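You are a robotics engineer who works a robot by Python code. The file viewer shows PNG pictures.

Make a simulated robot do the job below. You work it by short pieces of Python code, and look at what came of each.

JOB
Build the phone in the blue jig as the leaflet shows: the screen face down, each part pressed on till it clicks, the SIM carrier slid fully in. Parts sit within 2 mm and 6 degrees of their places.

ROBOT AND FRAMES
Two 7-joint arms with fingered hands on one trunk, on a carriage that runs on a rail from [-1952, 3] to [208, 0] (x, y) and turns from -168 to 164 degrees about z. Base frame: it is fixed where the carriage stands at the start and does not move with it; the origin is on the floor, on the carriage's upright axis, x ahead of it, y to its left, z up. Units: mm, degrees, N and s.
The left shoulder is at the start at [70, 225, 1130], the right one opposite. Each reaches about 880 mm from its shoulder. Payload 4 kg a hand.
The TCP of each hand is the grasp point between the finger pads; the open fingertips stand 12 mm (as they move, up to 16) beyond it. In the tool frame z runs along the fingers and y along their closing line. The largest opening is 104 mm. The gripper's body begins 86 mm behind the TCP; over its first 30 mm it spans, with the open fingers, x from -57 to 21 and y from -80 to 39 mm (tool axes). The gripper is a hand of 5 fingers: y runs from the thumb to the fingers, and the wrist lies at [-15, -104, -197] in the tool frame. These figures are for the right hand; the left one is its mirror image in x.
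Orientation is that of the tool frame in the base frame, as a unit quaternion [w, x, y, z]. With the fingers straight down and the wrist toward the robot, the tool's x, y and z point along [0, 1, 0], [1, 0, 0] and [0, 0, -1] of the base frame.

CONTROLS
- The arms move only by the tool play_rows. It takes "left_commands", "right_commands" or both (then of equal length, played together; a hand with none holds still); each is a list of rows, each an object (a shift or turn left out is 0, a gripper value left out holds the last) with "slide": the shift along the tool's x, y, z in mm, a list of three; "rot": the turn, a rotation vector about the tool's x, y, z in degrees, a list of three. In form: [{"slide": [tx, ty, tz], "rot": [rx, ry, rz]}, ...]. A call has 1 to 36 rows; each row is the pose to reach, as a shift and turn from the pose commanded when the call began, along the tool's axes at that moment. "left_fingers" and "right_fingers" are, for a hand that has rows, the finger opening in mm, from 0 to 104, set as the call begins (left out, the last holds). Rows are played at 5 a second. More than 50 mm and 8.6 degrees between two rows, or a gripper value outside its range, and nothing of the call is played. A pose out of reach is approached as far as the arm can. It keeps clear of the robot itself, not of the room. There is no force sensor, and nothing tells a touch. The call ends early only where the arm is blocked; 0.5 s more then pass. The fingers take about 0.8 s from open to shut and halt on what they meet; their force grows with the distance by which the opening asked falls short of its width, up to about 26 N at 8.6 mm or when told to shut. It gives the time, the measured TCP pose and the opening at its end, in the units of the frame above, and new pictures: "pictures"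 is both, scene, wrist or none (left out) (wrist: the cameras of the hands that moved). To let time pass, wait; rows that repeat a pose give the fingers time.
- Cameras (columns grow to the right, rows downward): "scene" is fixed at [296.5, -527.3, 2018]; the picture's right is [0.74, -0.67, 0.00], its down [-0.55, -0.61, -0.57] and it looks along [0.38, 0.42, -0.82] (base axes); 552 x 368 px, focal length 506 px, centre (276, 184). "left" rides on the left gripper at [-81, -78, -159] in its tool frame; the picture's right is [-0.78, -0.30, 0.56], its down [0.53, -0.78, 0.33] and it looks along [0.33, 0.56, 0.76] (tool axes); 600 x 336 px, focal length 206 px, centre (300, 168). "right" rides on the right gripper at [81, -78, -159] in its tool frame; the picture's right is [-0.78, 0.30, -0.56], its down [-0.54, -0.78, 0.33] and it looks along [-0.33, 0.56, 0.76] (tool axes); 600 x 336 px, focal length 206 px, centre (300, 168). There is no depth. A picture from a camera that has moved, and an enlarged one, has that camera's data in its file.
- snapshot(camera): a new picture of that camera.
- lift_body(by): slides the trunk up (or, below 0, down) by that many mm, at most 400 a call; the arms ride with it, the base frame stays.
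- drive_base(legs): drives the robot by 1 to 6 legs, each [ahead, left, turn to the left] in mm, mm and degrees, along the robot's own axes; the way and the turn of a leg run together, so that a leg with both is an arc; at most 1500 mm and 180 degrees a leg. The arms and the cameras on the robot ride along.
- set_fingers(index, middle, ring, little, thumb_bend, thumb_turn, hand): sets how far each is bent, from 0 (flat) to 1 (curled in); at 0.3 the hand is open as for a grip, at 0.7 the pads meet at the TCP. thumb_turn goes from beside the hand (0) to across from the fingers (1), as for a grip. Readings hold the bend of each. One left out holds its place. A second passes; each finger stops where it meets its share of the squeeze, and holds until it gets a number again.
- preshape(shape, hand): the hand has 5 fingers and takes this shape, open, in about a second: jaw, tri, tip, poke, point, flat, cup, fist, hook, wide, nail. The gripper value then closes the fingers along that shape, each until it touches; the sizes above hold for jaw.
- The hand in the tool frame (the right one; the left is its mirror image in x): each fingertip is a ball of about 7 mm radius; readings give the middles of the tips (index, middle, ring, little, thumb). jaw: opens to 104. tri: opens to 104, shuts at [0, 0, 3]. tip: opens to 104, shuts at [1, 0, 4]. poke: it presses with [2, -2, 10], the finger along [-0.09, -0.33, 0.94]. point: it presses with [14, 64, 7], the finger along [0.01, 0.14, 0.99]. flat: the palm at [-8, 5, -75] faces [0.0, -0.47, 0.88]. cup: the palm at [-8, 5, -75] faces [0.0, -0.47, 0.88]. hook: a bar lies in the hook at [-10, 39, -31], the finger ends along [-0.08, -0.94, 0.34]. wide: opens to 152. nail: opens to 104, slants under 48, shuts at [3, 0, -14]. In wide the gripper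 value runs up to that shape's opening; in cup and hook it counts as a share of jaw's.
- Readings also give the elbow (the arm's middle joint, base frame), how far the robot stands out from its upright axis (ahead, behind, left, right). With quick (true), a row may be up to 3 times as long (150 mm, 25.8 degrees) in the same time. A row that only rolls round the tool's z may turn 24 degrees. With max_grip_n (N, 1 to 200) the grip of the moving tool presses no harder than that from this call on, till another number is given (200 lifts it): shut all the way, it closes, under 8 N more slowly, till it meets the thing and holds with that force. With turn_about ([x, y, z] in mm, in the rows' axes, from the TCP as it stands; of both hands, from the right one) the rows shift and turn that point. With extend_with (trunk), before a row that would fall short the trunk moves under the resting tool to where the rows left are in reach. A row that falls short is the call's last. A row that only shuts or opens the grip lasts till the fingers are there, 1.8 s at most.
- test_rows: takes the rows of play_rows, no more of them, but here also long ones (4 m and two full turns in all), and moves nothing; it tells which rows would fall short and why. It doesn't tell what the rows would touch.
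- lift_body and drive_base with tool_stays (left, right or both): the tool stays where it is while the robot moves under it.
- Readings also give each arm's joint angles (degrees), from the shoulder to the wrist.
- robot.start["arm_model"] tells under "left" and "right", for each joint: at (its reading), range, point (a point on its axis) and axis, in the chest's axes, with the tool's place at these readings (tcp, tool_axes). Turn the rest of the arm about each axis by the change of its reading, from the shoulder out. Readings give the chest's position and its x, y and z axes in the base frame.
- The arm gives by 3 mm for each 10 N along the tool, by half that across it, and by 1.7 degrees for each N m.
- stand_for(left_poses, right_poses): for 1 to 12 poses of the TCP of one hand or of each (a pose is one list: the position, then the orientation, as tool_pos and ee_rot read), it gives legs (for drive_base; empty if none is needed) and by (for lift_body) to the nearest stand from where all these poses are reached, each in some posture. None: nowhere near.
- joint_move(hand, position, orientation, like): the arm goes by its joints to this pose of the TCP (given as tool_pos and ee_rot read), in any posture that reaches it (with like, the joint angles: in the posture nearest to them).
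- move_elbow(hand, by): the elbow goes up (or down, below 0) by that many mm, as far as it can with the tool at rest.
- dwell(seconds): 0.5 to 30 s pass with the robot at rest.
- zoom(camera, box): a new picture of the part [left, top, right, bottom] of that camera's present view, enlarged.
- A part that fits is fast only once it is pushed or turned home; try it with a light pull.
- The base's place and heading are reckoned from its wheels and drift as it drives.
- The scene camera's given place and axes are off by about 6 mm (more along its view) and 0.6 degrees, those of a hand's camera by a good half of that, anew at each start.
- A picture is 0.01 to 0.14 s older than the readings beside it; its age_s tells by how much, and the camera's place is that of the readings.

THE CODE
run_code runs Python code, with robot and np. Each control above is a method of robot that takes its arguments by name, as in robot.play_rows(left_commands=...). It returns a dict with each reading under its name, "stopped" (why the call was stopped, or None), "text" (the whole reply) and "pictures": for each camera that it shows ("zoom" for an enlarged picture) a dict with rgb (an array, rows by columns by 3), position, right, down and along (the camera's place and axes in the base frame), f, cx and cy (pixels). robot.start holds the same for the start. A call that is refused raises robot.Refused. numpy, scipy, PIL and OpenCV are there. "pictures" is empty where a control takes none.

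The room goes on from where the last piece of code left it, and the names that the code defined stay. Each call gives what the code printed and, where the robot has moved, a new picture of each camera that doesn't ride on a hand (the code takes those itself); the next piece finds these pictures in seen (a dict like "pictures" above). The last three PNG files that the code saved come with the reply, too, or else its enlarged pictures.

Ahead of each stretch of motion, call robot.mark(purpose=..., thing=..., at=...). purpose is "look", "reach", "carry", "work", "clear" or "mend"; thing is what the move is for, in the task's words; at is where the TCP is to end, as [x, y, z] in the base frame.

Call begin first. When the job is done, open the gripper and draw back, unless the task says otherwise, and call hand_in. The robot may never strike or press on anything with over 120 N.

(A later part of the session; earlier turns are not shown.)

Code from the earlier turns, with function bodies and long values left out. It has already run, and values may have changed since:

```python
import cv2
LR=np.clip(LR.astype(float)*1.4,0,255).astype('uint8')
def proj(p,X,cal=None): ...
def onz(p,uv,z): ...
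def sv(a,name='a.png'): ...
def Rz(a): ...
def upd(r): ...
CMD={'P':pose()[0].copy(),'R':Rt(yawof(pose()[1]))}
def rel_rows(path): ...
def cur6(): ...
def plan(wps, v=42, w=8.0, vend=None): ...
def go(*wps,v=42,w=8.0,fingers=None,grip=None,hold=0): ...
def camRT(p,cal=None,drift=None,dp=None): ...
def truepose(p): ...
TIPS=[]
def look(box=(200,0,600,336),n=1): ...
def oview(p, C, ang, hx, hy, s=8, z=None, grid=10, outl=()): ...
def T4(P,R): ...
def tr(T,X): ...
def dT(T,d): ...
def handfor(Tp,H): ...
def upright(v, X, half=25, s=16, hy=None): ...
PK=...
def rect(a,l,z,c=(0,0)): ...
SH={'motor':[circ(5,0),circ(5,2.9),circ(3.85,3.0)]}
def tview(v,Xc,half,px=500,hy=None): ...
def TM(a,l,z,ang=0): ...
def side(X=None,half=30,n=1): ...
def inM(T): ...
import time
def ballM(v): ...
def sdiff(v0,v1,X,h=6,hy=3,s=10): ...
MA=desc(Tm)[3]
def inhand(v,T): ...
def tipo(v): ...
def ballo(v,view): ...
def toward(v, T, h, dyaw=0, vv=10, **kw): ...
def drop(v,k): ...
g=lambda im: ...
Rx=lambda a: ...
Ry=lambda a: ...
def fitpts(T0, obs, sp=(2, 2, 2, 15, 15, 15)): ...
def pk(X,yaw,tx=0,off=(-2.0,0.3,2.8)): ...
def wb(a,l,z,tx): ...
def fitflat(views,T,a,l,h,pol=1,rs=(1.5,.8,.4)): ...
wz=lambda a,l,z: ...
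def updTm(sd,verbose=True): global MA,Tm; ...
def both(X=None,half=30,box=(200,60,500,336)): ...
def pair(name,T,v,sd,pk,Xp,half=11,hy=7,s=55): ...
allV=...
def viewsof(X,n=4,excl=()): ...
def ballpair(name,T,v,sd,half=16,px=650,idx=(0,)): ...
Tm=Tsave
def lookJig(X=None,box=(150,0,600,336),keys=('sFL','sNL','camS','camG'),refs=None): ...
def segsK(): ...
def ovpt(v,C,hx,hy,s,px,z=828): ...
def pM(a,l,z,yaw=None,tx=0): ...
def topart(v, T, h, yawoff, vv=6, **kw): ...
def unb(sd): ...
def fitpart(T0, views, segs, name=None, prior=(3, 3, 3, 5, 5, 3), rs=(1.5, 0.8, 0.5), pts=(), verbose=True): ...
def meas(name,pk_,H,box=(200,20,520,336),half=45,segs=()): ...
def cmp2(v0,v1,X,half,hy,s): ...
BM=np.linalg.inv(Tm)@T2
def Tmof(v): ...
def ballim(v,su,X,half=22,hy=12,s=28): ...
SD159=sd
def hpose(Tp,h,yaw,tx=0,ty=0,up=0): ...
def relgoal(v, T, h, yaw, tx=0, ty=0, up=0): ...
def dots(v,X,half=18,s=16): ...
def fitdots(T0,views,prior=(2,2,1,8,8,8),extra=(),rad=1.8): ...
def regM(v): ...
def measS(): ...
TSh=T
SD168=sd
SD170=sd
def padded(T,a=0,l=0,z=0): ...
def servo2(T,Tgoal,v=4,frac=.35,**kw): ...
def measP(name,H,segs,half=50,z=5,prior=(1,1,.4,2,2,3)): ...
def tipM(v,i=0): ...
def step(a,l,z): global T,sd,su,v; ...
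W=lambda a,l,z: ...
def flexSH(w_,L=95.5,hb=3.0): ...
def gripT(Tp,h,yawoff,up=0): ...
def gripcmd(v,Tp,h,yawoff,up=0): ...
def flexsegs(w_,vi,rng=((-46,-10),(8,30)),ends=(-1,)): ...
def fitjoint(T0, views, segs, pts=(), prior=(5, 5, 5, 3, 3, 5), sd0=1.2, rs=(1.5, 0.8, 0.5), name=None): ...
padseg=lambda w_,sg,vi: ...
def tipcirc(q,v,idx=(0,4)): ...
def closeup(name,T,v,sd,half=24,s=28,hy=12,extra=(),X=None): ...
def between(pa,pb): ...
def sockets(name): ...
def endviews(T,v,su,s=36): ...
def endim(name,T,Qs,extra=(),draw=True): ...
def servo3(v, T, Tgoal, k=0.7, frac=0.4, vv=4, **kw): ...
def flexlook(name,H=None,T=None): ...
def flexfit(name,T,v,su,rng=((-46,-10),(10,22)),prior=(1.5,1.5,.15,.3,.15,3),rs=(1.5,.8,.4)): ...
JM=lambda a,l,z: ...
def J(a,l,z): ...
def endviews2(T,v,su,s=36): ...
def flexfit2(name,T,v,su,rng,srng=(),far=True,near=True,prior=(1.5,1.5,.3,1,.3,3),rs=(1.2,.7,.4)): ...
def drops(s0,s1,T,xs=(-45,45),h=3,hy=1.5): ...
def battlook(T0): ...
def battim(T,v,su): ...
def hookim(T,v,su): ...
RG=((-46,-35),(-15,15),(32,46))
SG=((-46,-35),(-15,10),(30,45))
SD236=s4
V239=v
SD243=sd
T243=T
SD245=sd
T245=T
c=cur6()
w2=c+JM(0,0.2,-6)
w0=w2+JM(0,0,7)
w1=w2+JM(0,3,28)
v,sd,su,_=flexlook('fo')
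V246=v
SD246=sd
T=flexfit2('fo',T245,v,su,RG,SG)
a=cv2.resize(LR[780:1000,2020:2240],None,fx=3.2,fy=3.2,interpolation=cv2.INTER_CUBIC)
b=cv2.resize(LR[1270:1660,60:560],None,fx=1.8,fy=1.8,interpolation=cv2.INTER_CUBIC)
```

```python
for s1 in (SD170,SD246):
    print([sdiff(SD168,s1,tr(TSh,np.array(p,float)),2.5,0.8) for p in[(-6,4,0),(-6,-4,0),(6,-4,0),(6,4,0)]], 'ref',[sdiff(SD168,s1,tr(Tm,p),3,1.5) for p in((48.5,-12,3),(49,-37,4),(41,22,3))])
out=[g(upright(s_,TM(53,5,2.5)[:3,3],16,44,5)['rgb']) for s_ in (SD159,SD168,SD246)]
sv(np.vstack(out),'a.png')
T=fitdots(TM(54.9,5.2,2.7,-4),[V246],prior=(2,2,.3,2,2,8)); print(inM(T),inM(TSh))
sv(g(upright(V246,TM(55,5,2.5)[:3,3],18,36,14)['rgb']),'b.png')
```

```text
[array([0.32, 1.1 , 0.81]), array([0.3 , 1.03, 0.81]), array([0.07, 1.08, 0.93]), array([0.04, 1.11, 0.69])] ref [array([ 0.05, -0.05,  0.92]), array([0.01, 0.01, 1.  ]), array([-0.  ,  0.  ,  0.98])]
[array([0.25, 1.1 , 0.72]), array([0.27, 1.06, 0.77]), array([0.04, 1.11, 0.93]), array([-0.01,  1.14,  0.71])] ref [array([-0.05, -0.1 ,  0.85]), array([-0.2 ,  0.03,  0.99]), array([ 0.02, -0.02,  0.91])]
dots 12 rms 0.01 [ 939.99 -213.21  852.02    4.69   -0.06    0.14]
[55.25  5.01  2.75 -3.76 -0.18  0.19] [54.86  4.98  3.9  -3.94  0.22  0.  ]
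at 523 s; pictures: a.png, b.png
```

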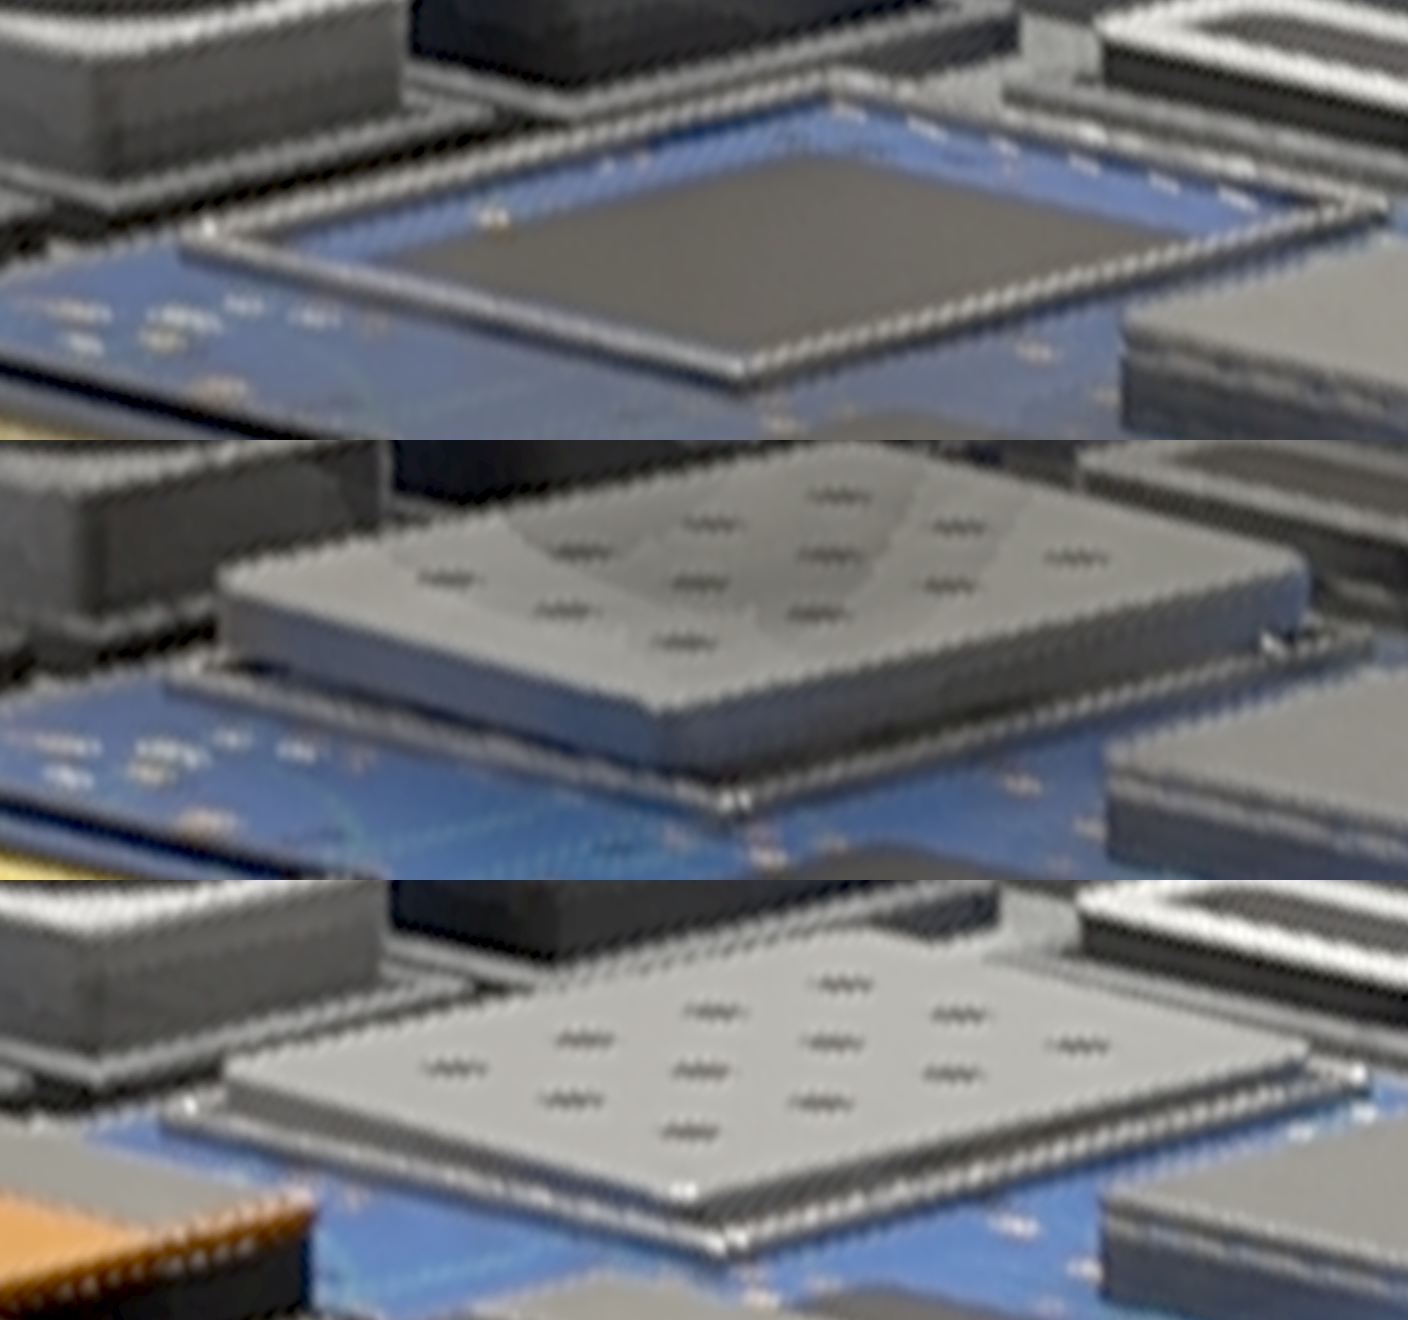

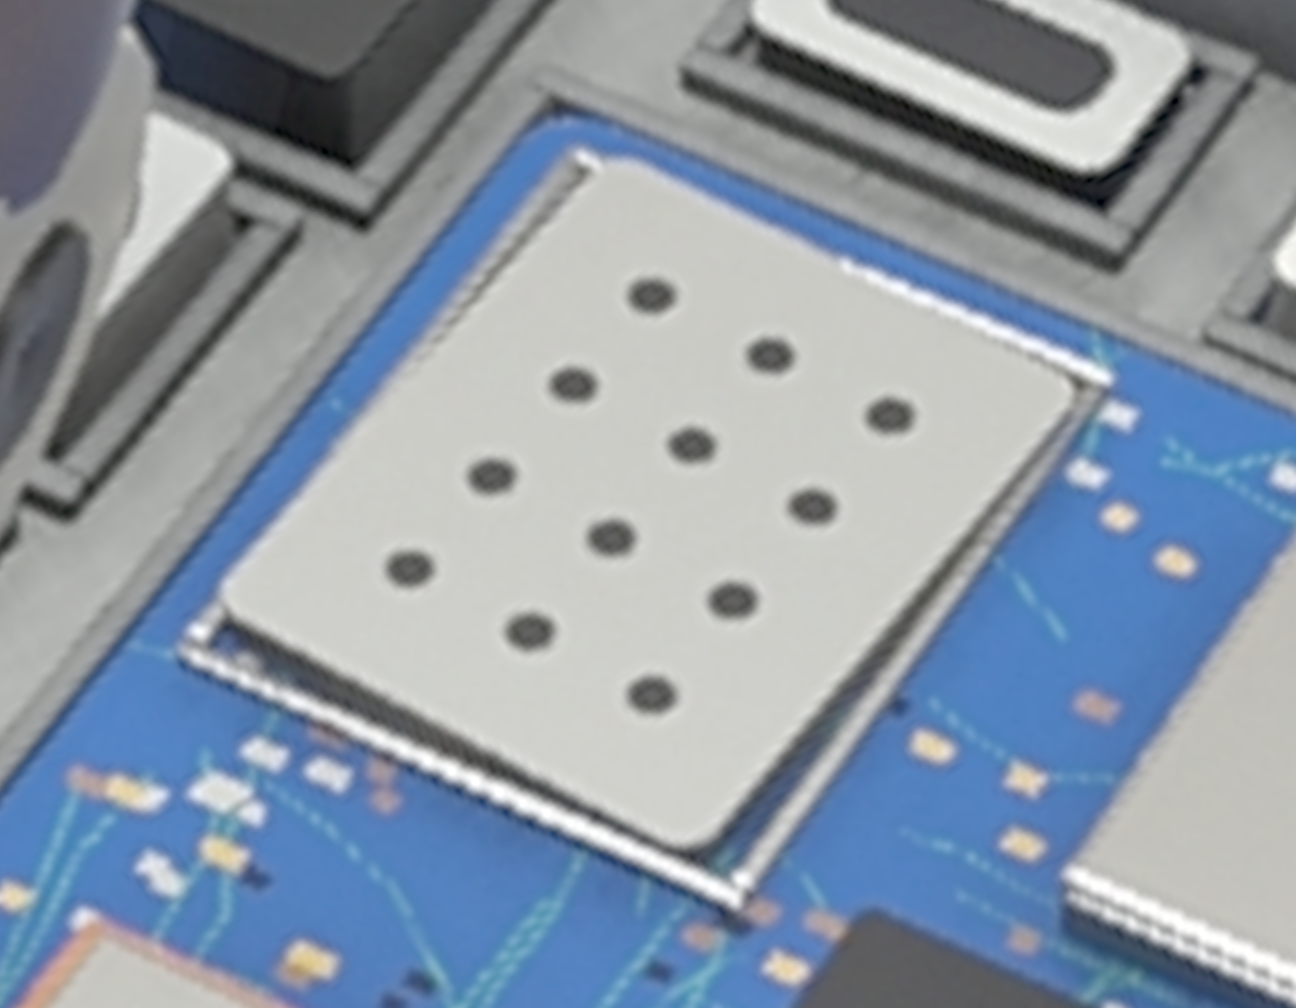

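```python
Xb=np.array([682,280,824.]); qa=upright(V239,Xb,36,18,20); qb=upright(SD236,Xb,36,18,10)
for z in (824.3,):
    C4=np.array([onz(qa,u,z) for u in[(415,386),(1132,307),(1167,466),(432,551)]]); print(C4,np.linalg.norm(np.diff(np.vstack([C4,C4[:1]]),axis=0),axis=1))
print('mat edge',[onz(qa,u,828) for u in[(0,652),(640,556),(1296,457)]],'table edge',[onz(qa,u,820.3) for u in[(0,303),(1296,115)]])
print('leg',onz(qa,(468,549),824.3), proj(qb,C4), proj(qb,C4-[0,0,4]))
ks=viewsof([682,280,824],9); print(ks,[camRT(allV[k])[1].round() for k in ks])
for s_,w_,t_ in TIPS:
    if s_=='nail' and 28<w_<50: print(w_,t_[[0,2]].tolist())
sv(g(np.vstack([np.hstack([tview(allV[k],Xb,30,480)['rgb'] for k in ks[i:i+3]]) for i in(0,)])),'a.png')
```

```text
[[681.64 267.04 824.3 ]
 [683.39 307.23 824.3 ]
 [693.25 306.86 824.3 ]
 [691.61 266.61 824.3 ]] [40.22  9.86 40.29  9.98]
mat edge [array([695.15, 243.69, 828.  ]), array([695.31, 277.37, 828.  ]), array([695.45, 312.88, 828.  ])] table edge [array([670.47, 244.33, 820.3 ]), array([670.61, 320.68, 820.3 ])]
leg [691.81 268.54 824.3 ] [[640.73 211.49]
 [672.05  99.38]
 [844.   100.36]
 [823.08 212.76]] [[640.74 283.61]
 [672.04 168.28]
 [843.86 169.28]
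 [822.94 284.92]]
['V42', 'V44', 'V43', 'V39', 'V40', 'V37', 'V38', 'V141', 'V145'] [array([ 773.,  373., 1003.]), array([791., 379., 975.]), array([789., 379., 981.]), array([762., 412., 983.]), array([ 762.,  413., 1000.]), array([ 742.,  419., 1001.]), array([ 762.,  412., 1024.]), array([ 867.,  218., 1011.]), array([ 863.,  370., 1011.])]
43.4 [[-0.4, 28.9, -13.8], [-0.9, -28.9, -15.0]]
43.4 [[-0.4, 28.9, -13.8], [-0.9, -28.9, -15.0]]
43.7 [[-0.4, 28.9, -13.8], [-0.9, -28.9, -15.0]]
36.0 [[-1.3, 25.4, -13.6], [-1.8, -27.3, -15.1]]
34.6 [[-0.9, 24.6, -13.2], [-1.7, -27.1, -15.4]]
35.3 [[-2.2, 25.1, -13.1], [-1.9, -27.8, -14.4]]
34.6 [[-2.0, 24.4, -13.0], [-1.9, -27.8, -14.4]]
34.5 [[-2.0, 24.4, -13.0], [-1.9, -27.8, -14.4]]
34.5 [[-2.0, 24.4, -13.0], [-1.9, -27.8, -14.4]]
34.5 [[-2.0, 24.4, -13.0], [-1.9, -27.8, -14.4]]
34.5 [[-2.0, 24.4, -13.0], [-1.9, -27.8, -14.4]]
41.0 [[-1.9, 28.3, -12.7], [-1.5, -29.1, -14.5]]
44.4 [[-1.0, 30.2, -13.8], [-0.7, -30.8, -14.6]]
45.7 [[-2.1, 30.1, -12.2], [-2.8, -30.1, -13.7]]
at 523 s; pictures: a.png
```

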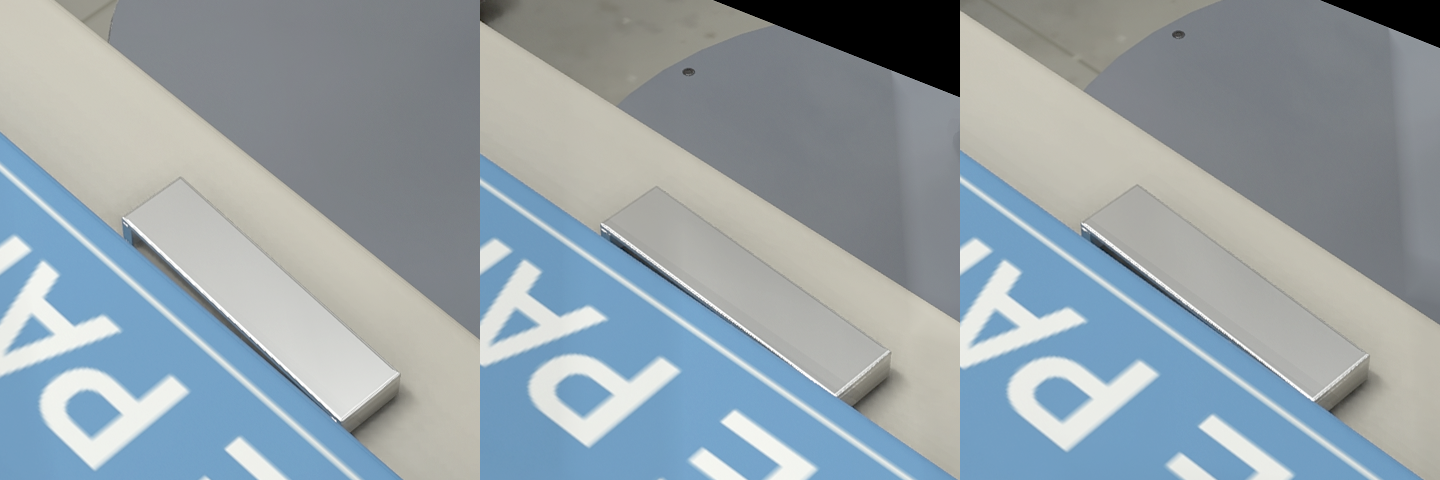

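```python
BH=3.8
SH['brk']=[rect(40,10,0),rect(2,10,-BH,(19,0)),rect(2,10,-BH,(-19,0))]
TR=T4([686.0,286.5,824.1],Rz(87.6))   # +x of the part toward +y (thumb side)
hR=(0.6,-1.0,-10.0); yoR=-178
p=gripT(TR,hR,yoR,15); print(p)
wps=[[830,-100,892,-20],[715,190,870,-75],[p[0]-1,p[1]-12,846,-89],list(p)]
t_=robot.test_rows(left_commands=rel_rows(plan(wps+[list(gripT(TR,hR,yoR))],40,8)))['text']; print(t_)
if t_.startswith('every'):
    robot.mark(purpose='reach',thing='metal bracket',at=[float(x) for x in gripT(TR,hR,yoR)[:3]])
    upd(robot.preshape(shape='nail',hand='left'))
    go(*wps,v=38,w=8,fingers=43,grip=8,hold=1)
    time.sleep(1); v=look((150,0,600,336)); V247=v; s4=side(TR[:3,3],70); SD247=s4; print(v['w'],v['tips'][[0,4]])
    sv(closeup('brk',TR,v,s4,half=36,s=19,hy=19,X=TR[:3,3]+[0,0,6]),'a.png')
```

```text
[685.39 285.5  829.1  -90.4    0.     0.  ]
every row is in reach
left fingertips at the last pose, as now bent (base frame): [[684.0, 265.0, 810.0], [693.0, 290.0, 861.0], [709.0, 292.0, 869.0], [720.0, 293.0, 876.0], [684.0, 308.0, 811.0]]
t 527.6 at [683.2 285.7 828.7] err [-2.19  0.2  -0.4 ] rot err [ 0.11  0.11 -0.06] w 42.6
side reg 7 [-0.77 -0.45 -0.18 -0.06  0.1  -0.11]
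42.6 [[ -0.6  28.3 -13.7]
 [ -1.2 -29.2 -15.2]]
at 528 s; pictures: scene, a.png
```

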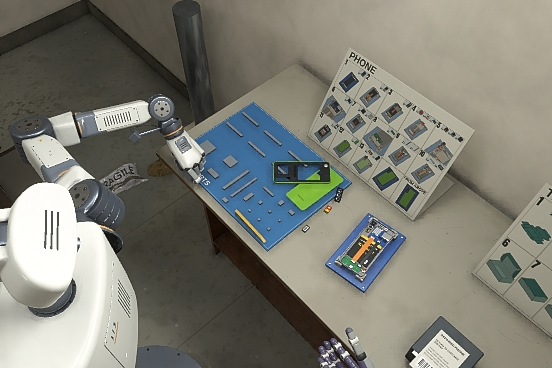

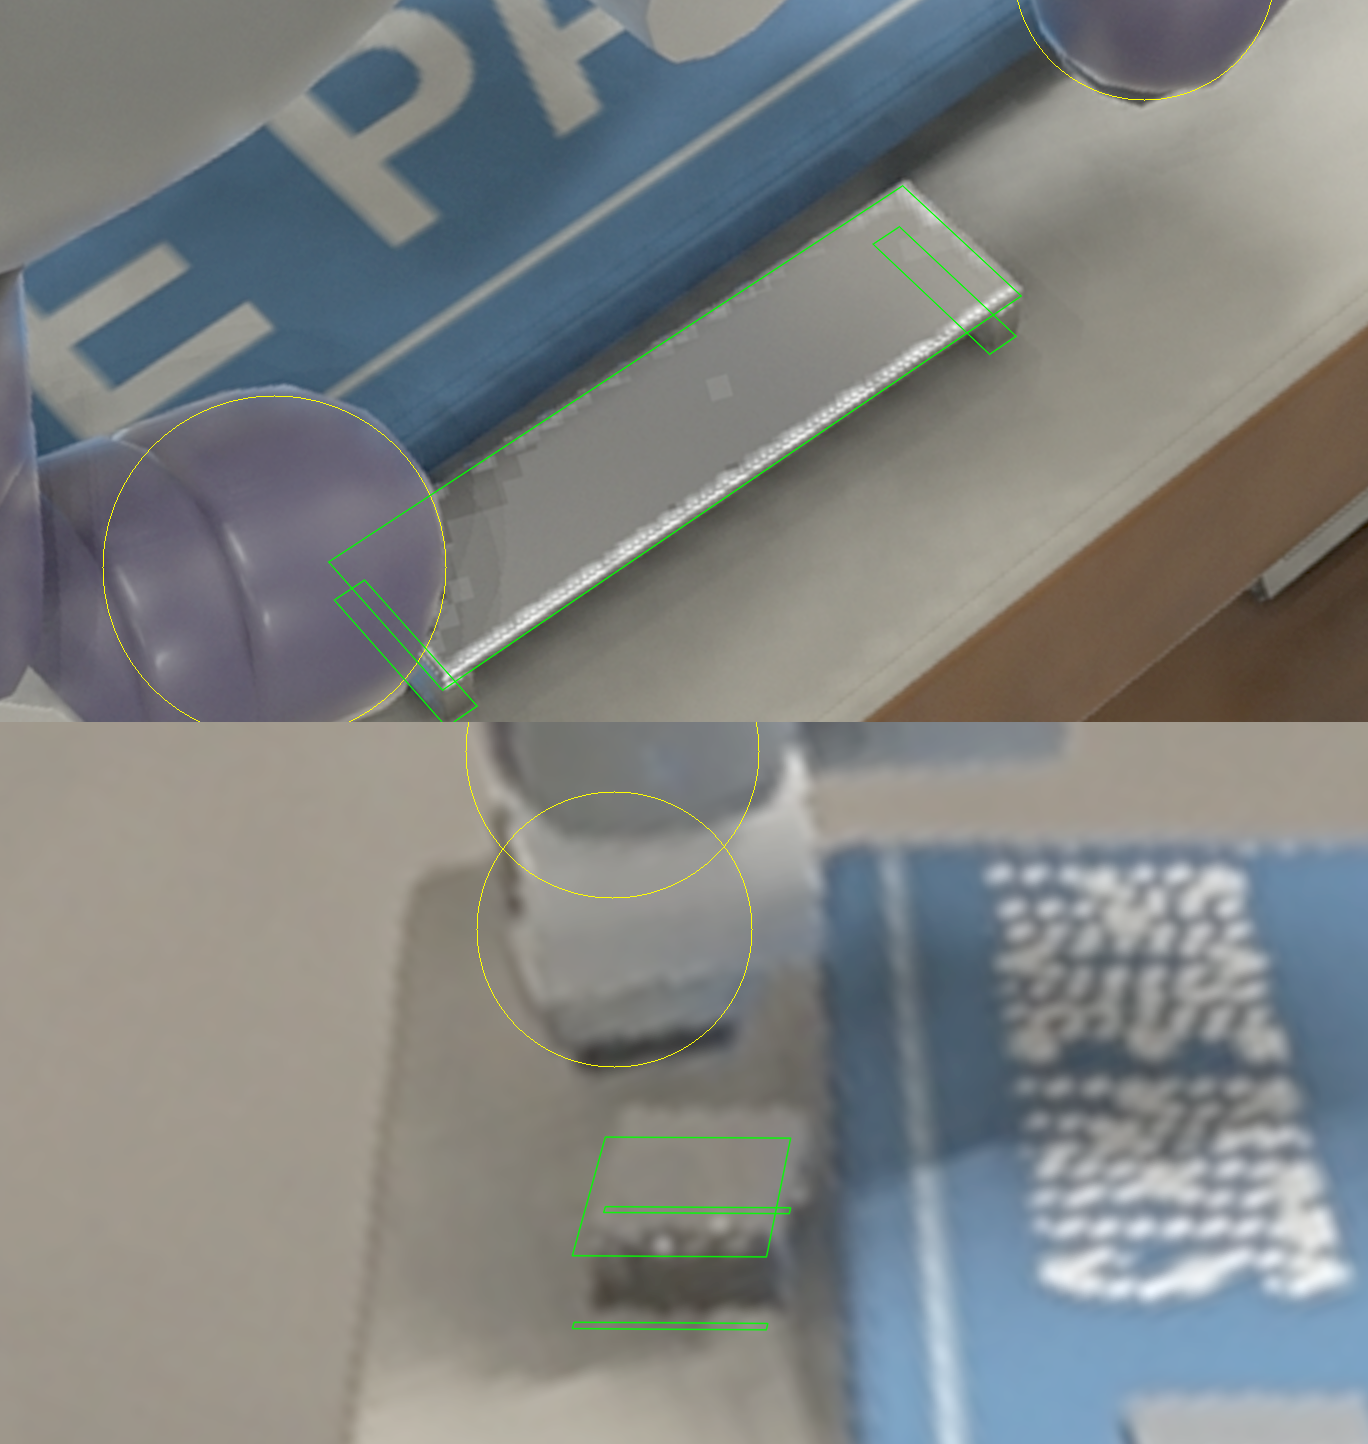

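```python
c=cur6(); go(list(c+[-0.3,0.45,-7,0,0,0]),list(c+[-0.3,0.45,-13.5,0,0,0]),v=4.5)
time.sleep(1); v=look((150,0,600,336)); V248=v; s4=side(TR[:3,3],70); SD248=s4; print(v['w'],v['tips'][[0,4]])
v['dp']=np.r_[CMD['P']+[0,0.2,0]-truepose(v)[0],0,0,0]
TR=T4([686.9,286.5,825.4],Rz(87.6))
brsegs=lambda vi:[((-19,5,0),(14,5,0),0,vi),((-19,-5,0),(10,-5,0),0,vi),((-20,-4,0),(-20,4,0),0,vi)]
T=fitjoint(TR,[v],brsegs(0),sd0=1,prior=(.1,.1,.1,.1,.1,1),rs=(2,1,.5)); print(truepose(v)[0]-CMD['P'])
sv(closeup('brk',T,v,s4,half=36,s=19,hy=19,X=TR[:3,3]+[0,0,4]),'a.png')
```

```text
t 529.3 at [684.1 286.2 816. ] err [-0.99  0.25  0.4 ] rot err [ 0.23 -0.    0.06] w 42.6
side reg 7 [-0.81 -0.33 -0.03 -0.07  0.1  -0.1 ]
42.6 [[ -0.6  28.3 -13.7]
 [ -1.2 -29.2 -15.2]]
joint e [-0.41  0.07  0.54] rms 0.18 [686.9  286.5  825.39  87.57  -0.     0.01] h [ 2.22 -0.33 -9.25]
[-0.41  0.27  0.54]
at 529 s; pictures: scene, a.png
```

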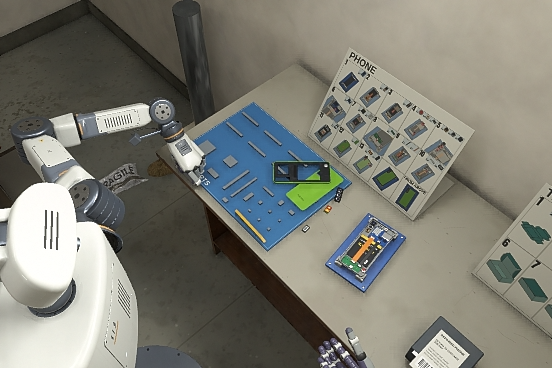

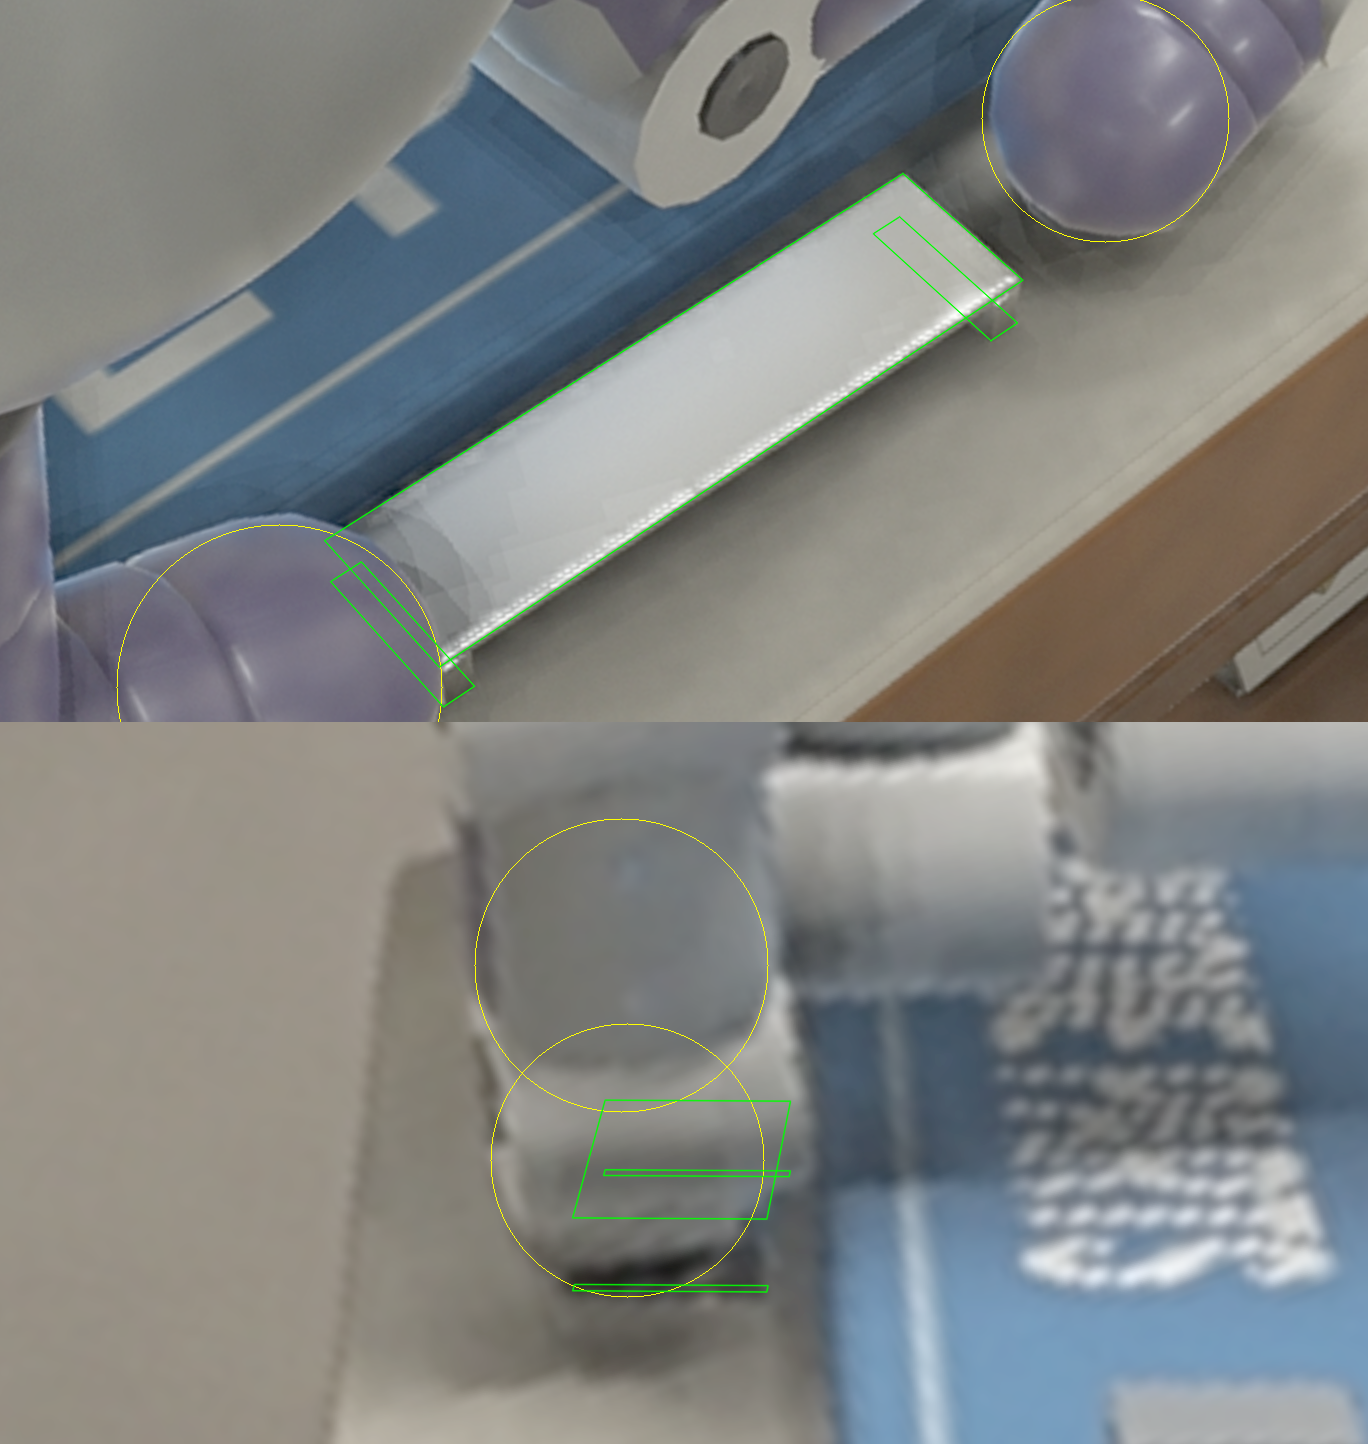

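```python
TR=T; offR=truepose(v)[0]-CMD['P']
c=cur6(); go(list(c+[0.7,-0.1,-0.7,0,0,0]),v=2,fingers=0,grip=7.5,hold=4)
time.sleep(1); v=look((150,0,600,336)); V249=v; s4=side(TR[:3,3],70); SD249=s4; print(v['w'],v['tips'][[0,4]])
v['dp']=np.r_[CMD['P']+offR-truepose(v)[0],0,0,0]
T=fitjoint(TR,[v],brsegs(0)[:2]+[((-20,-4,0),(-20,1,0),0,0)],sd0=.1,prior=(2,2,.1,.1,.1,4),rs=(2,1,.5)); print(truepose(v)[0]-CMD['P'])
sv(closeup('brk',T,v,s4,half=36,s=19,hy=19,X=TR[:3,3]+[0,0,4]),'a.png')
```

```text
t 531.1 at [684.4 286.3 815. ] err [-1.39  0.45  0.1 ] rot err [ 0.11 -0.11  0.06] w 33.8
side reg 7 [-1.   -0.45 -0.07 -0.05  0.09 -0.11]
33.8 [[ -1.6  24.8 -13.6]
 [ -2.5 -26.  -14.7]]
joint e [-0.   -0.    0.01] rms 0.29 [687.19 287.25 825.38  87.7   -0.     0.03] h [ 1.81 -1.17 -9.92]
[-0.41  0.26  0.55]
at 531 s; pictures: scene, a.png
```

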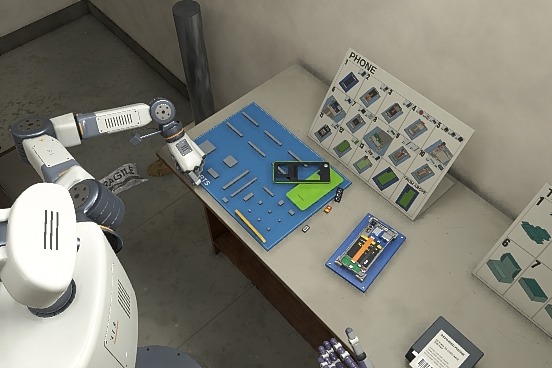

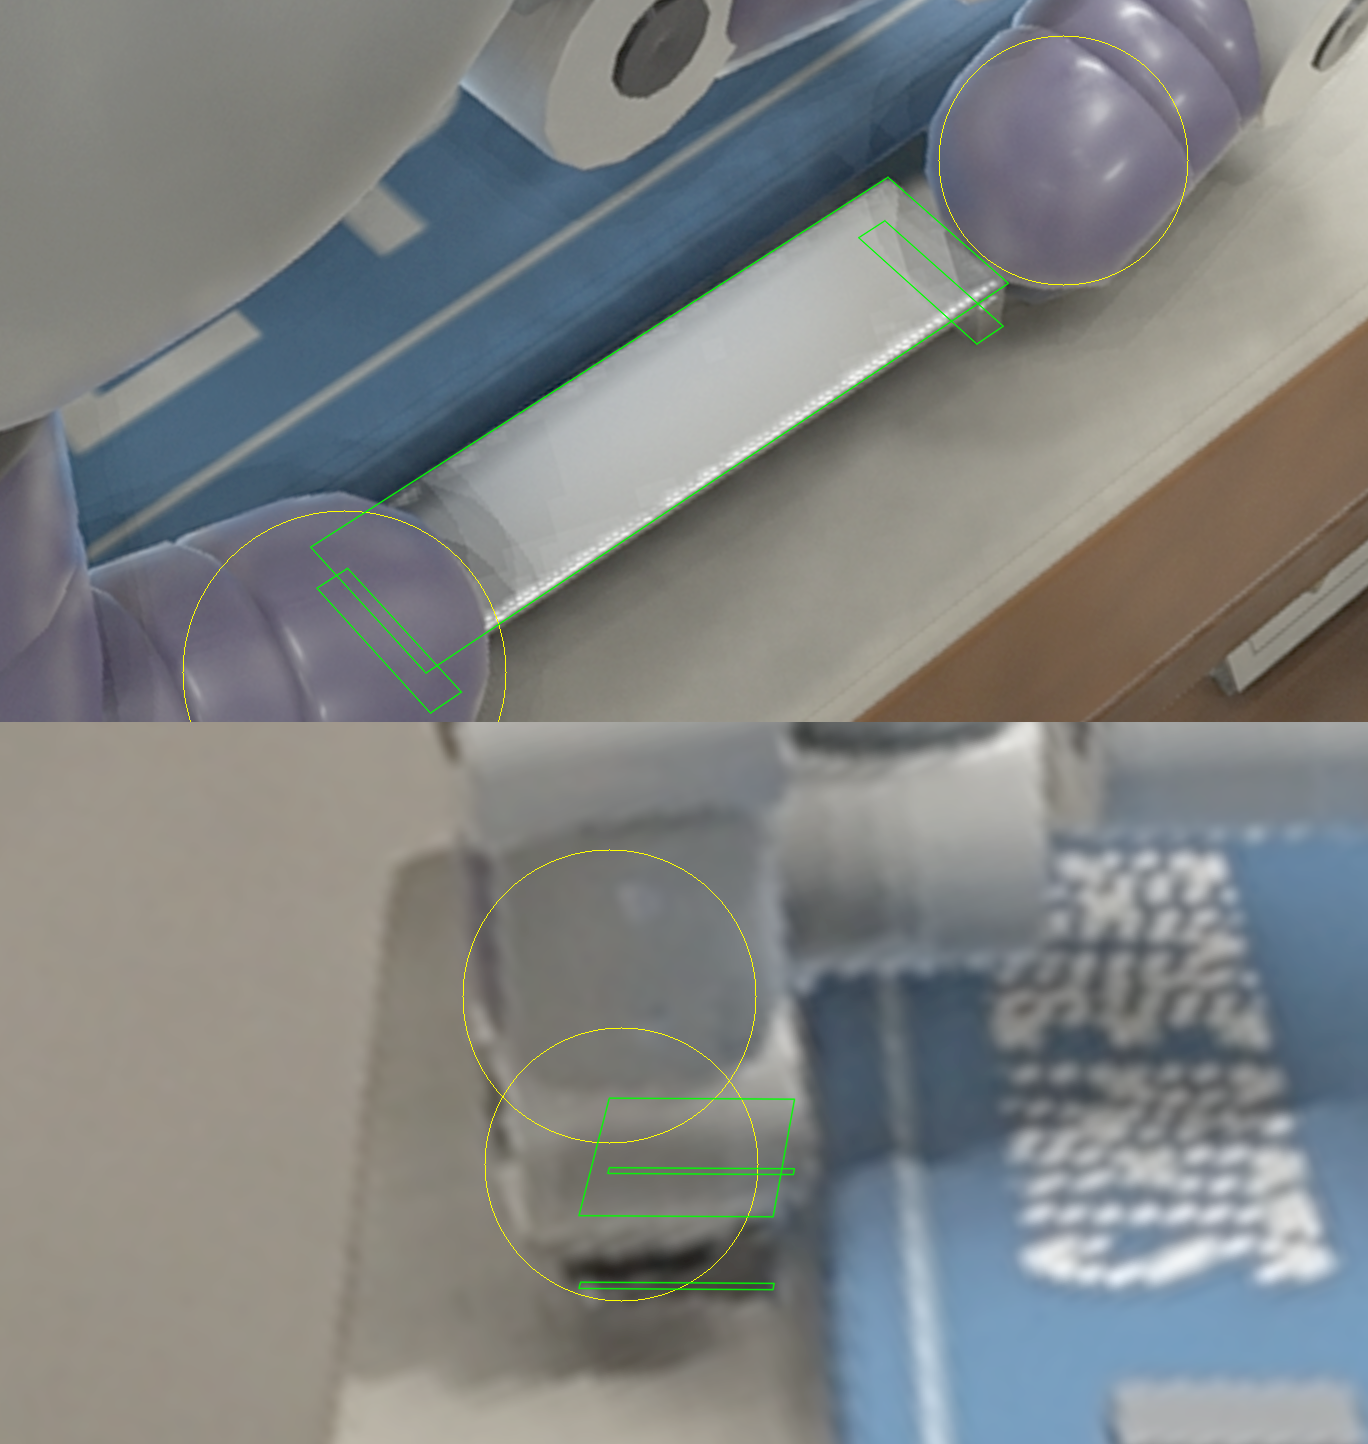

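```python
H0=inhand(v,T); PKB=tr(BM,np.array([-15.5,4.2,0])); PK['brk']=(PKB[0],PKB[1]); print(PK['brk'])
robot.mark(purpose='carry',thing='metal bracket',at=[float(x) for x in TM(*PK['brk'],0)[:3,3]])
c=cur6(); go(list(c+[0,0,5,0,0,0]),list(c+[0,0,10,0,0,0]),list(c+[12,-4,16,0,0,0]),v=4)
time.sleep(1); v=look((150,0,600,336)); V250=v; s4=side(TR[:3,3],70); print(v['w'],v['tips'][[0,4]])
v['dp']=np.r_[CMD['P']+offR-truepose(v)[0],0,0,0]
T=fitjoint(T4(*truepose(v))@H0,[v],brsegs(0)[:2]+[((-20,-4,0),(-20,1,0),0,0)],sd0=.1,prior=(2,2,.1,.1,.1,4),rs=(2,1,.5))
sv(closeup('brk',T,v,s4,half=36,s=19,hy=19,X=T[:3,3]+[0,0,4]),'a.png')
```

```text
(np.float64(31.2580241257997), np.float64(-5.366515600864167))
t 533.0 at [696.9 282.5 830.8] err [-0.89  0.65 -0.1 ] rot err [0.   0.   0.06] w 33.9
side reg 7 [-0.76 -0.33 -0.07 -0.07  0.11 -0.11]
33.9 [[ -1.6  24.8 -13.6]
 [ -2.6 -25.8 -14.1]]
joint e [ 0.   -0.    0.01] rms 0.41 [699.13 283.36 841.36  87.9    0.11   0.15] h [ 1.73 -1.25 -9.91]
at 533 s; pictures: scene, a.png
```

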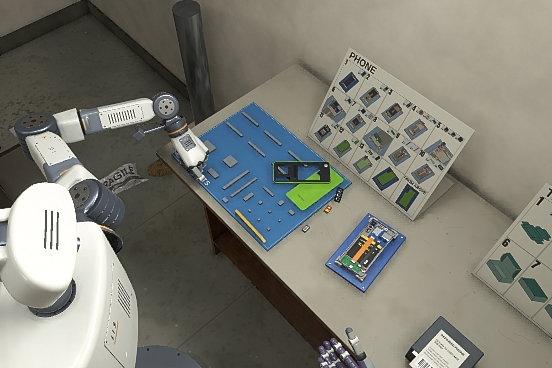

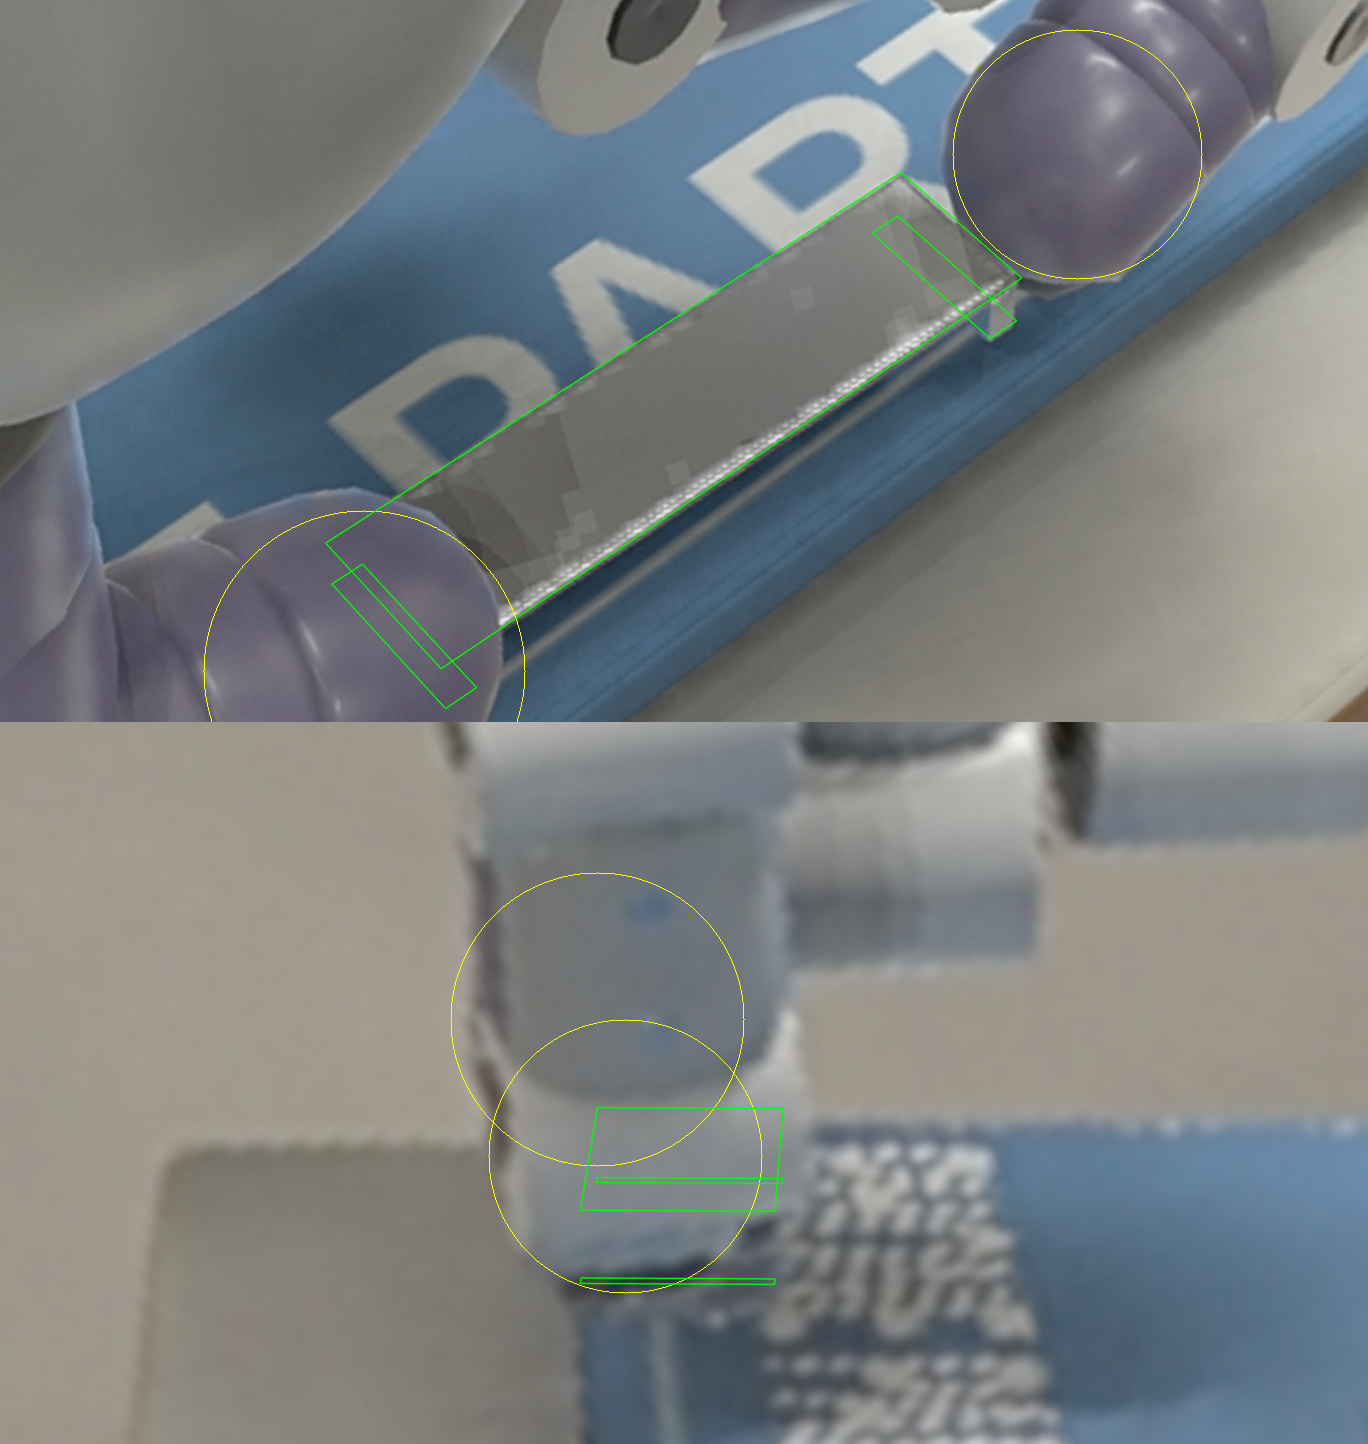

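```python
H=inhand(v,T); angB=90+inM(Tm@BM)[3]; print(angB)
goal=handfor(TM(*PK['brk'],14,angB),H); goal[:3]-=[-0.3,1.3,-0.3]; print(goal)
wps=[[760,170,848,-90],[865,-110,862,-85],list(goal)]
t_=robot.test_rows(left_commands=rel_rows(plan(wps,24,6)))['text']; print(t_)
def brklook(H=None):
    v,sd=both(TM(*PK['brk'],8)[:3,3],50,box=(200,0,520,336)); su=unb(sd)
    return v,sd,su,(None if H is None else T4(*truepose(v))@H)
if t_.startswith('every'):
    go(*wps,v=24,w=6)
    v,sd,su,T=brklook(H); V251=v; SD251=sd; print(v['w'],inM(T))
    sv(closeup('brk',T,v,su,half=32,s=21,hy=17,X=T[:3,3]+[0,0,-1],extra=[tr(TM(*PK['brk'],1.1,angB),rect(40,10,0))]),'a.png')
```

```text
90.33348511612427
[ 916.64 -229.82  853.71  -79.46    0.07    0.04]
every row is in reach
left fingertips at the last pose, as now bent (base frame): [[919.0, -253.0, 868.0], [925.0, -225.0, 913.0], [940.0, -220.0, 919.0], [951.0, -217.0, 924.0], [910.0, -204.0, 868.0]]
t 539.0 at [ 917.1 -230.2  854.6] err [ 0.46 -0.38  0.89] rot err [-0.3   0.    0.13] w 33.9
side reg 7 [-0.71 -0.16 -0.11 -0.06  0.11 -0.1 ]
phone shift [-0.41  0.22  0.33] n 3 rms 0.02
regM pts 22 inl 146 dp [-0.45  0.37  0.03  0.16 -0.16  0.2 ] true [ 916.65 -229.83  854.63] -cmd [ 0.01 -0.02  0.92]
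33.9 [31.76 -6.34 15.22 90.35  0.16 -0.13]
at 539 s; pictures: scene, a.png
```

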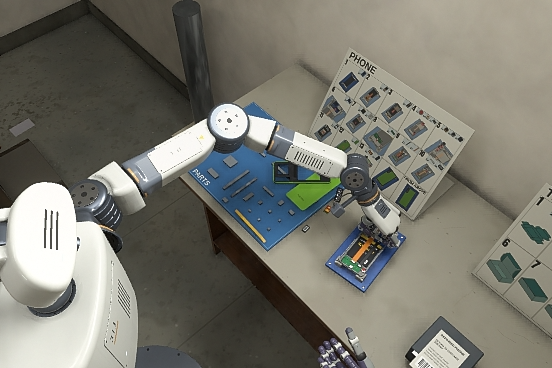

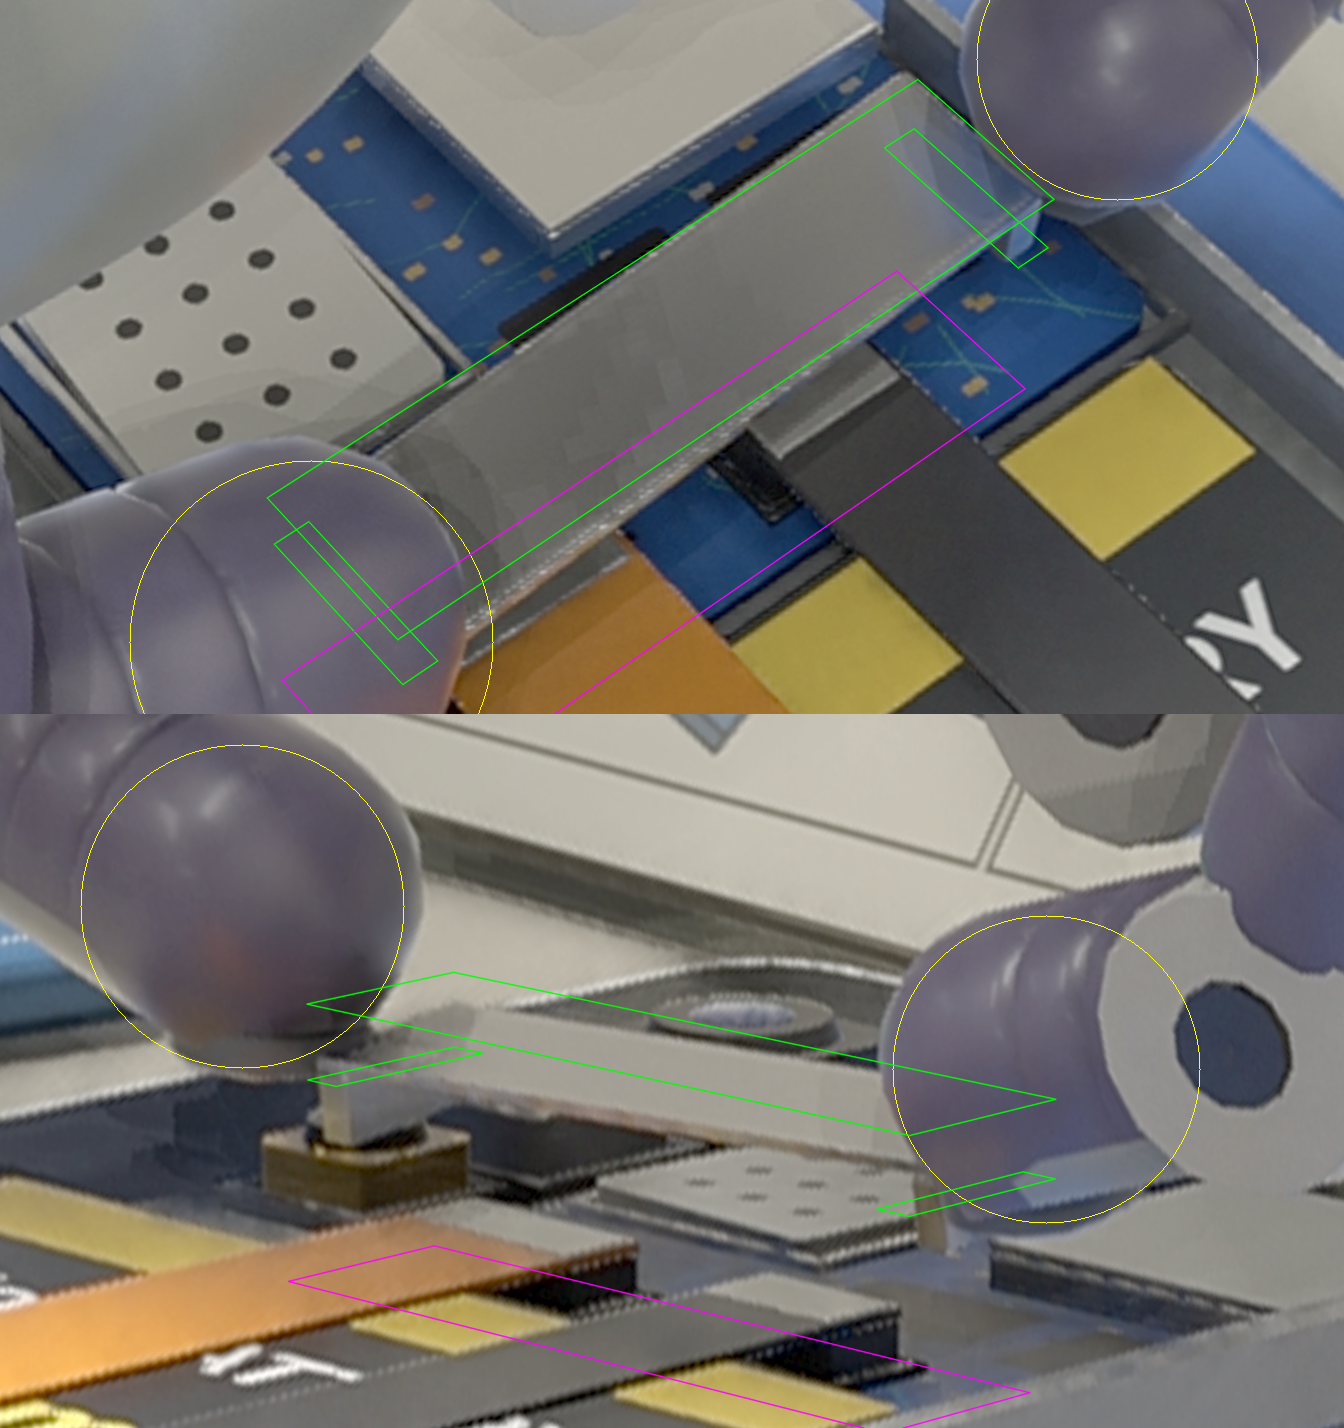

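```python
Xc=T[:3,3]+[0,0,-1]; ql=upright(v,Xc,32,21,17); qs=upright(su,Xc,32,21,17)
ob=[(qs,np.array(a,float),np.array(u,float)-[0,714],.15) for a,u in [((20,5,0),(320,1058)),((20,5,-4),(324,1144)),((18,5,-4),(352,1150)),((-18,5,-4),(917,1247)),((-20,5,-4),(946,1252))]]
ob+=[(ql,np.array(a,float),np.array(u,float),.15) for a,u in [((-20,-5,0),(902,72)),((-20,5,0),(1043,198)),((-20,5,-4),(1035,252))]]
T=fitpts(dT(T,[0.5,0,-2,0,0,0]),ob,(3,3,3,5,5,5))
T=fitpart(T,[v],[((-19,5,0),(13,5,0),0,0),((-19,-5,0),(10,-5,0),0,0)],None,prior=(2,2,2,3,3,3),rs=(1,.5),pts=ob); print(inM(T)); H=inhand(v,T); print(H[:3,3])
BH=4.0; SH['brk']=[rect(40,10,0),rect(2,10,-BH,(19,0)),rect(2,10,-BH,(-19,0))]
sv(closeup('brk',T,v,su,half=32,s=21,hy=17,X=Xc,extra=[tr(TM(*PK['brk'],1.1,angB),rect(40,10,0))]),'a.png')
```

```text
res [-0.5  1.5  0.1 -0.7  0.5 -0.9 -1.4  0.4 -0.1  0.7  0.5  1.1 -0.3 -0.2 -0.2 -2.6]
fitpart [] edges 2 rms 0.63 sd [0.08 0.08 0.1  0.29 0.99 0.23]
[32.32 -6.86 13.39 92.38  1.69 -6.04]
[ 2.26 -0.71 -8.08]
at 539 s; pictures: a.png
```

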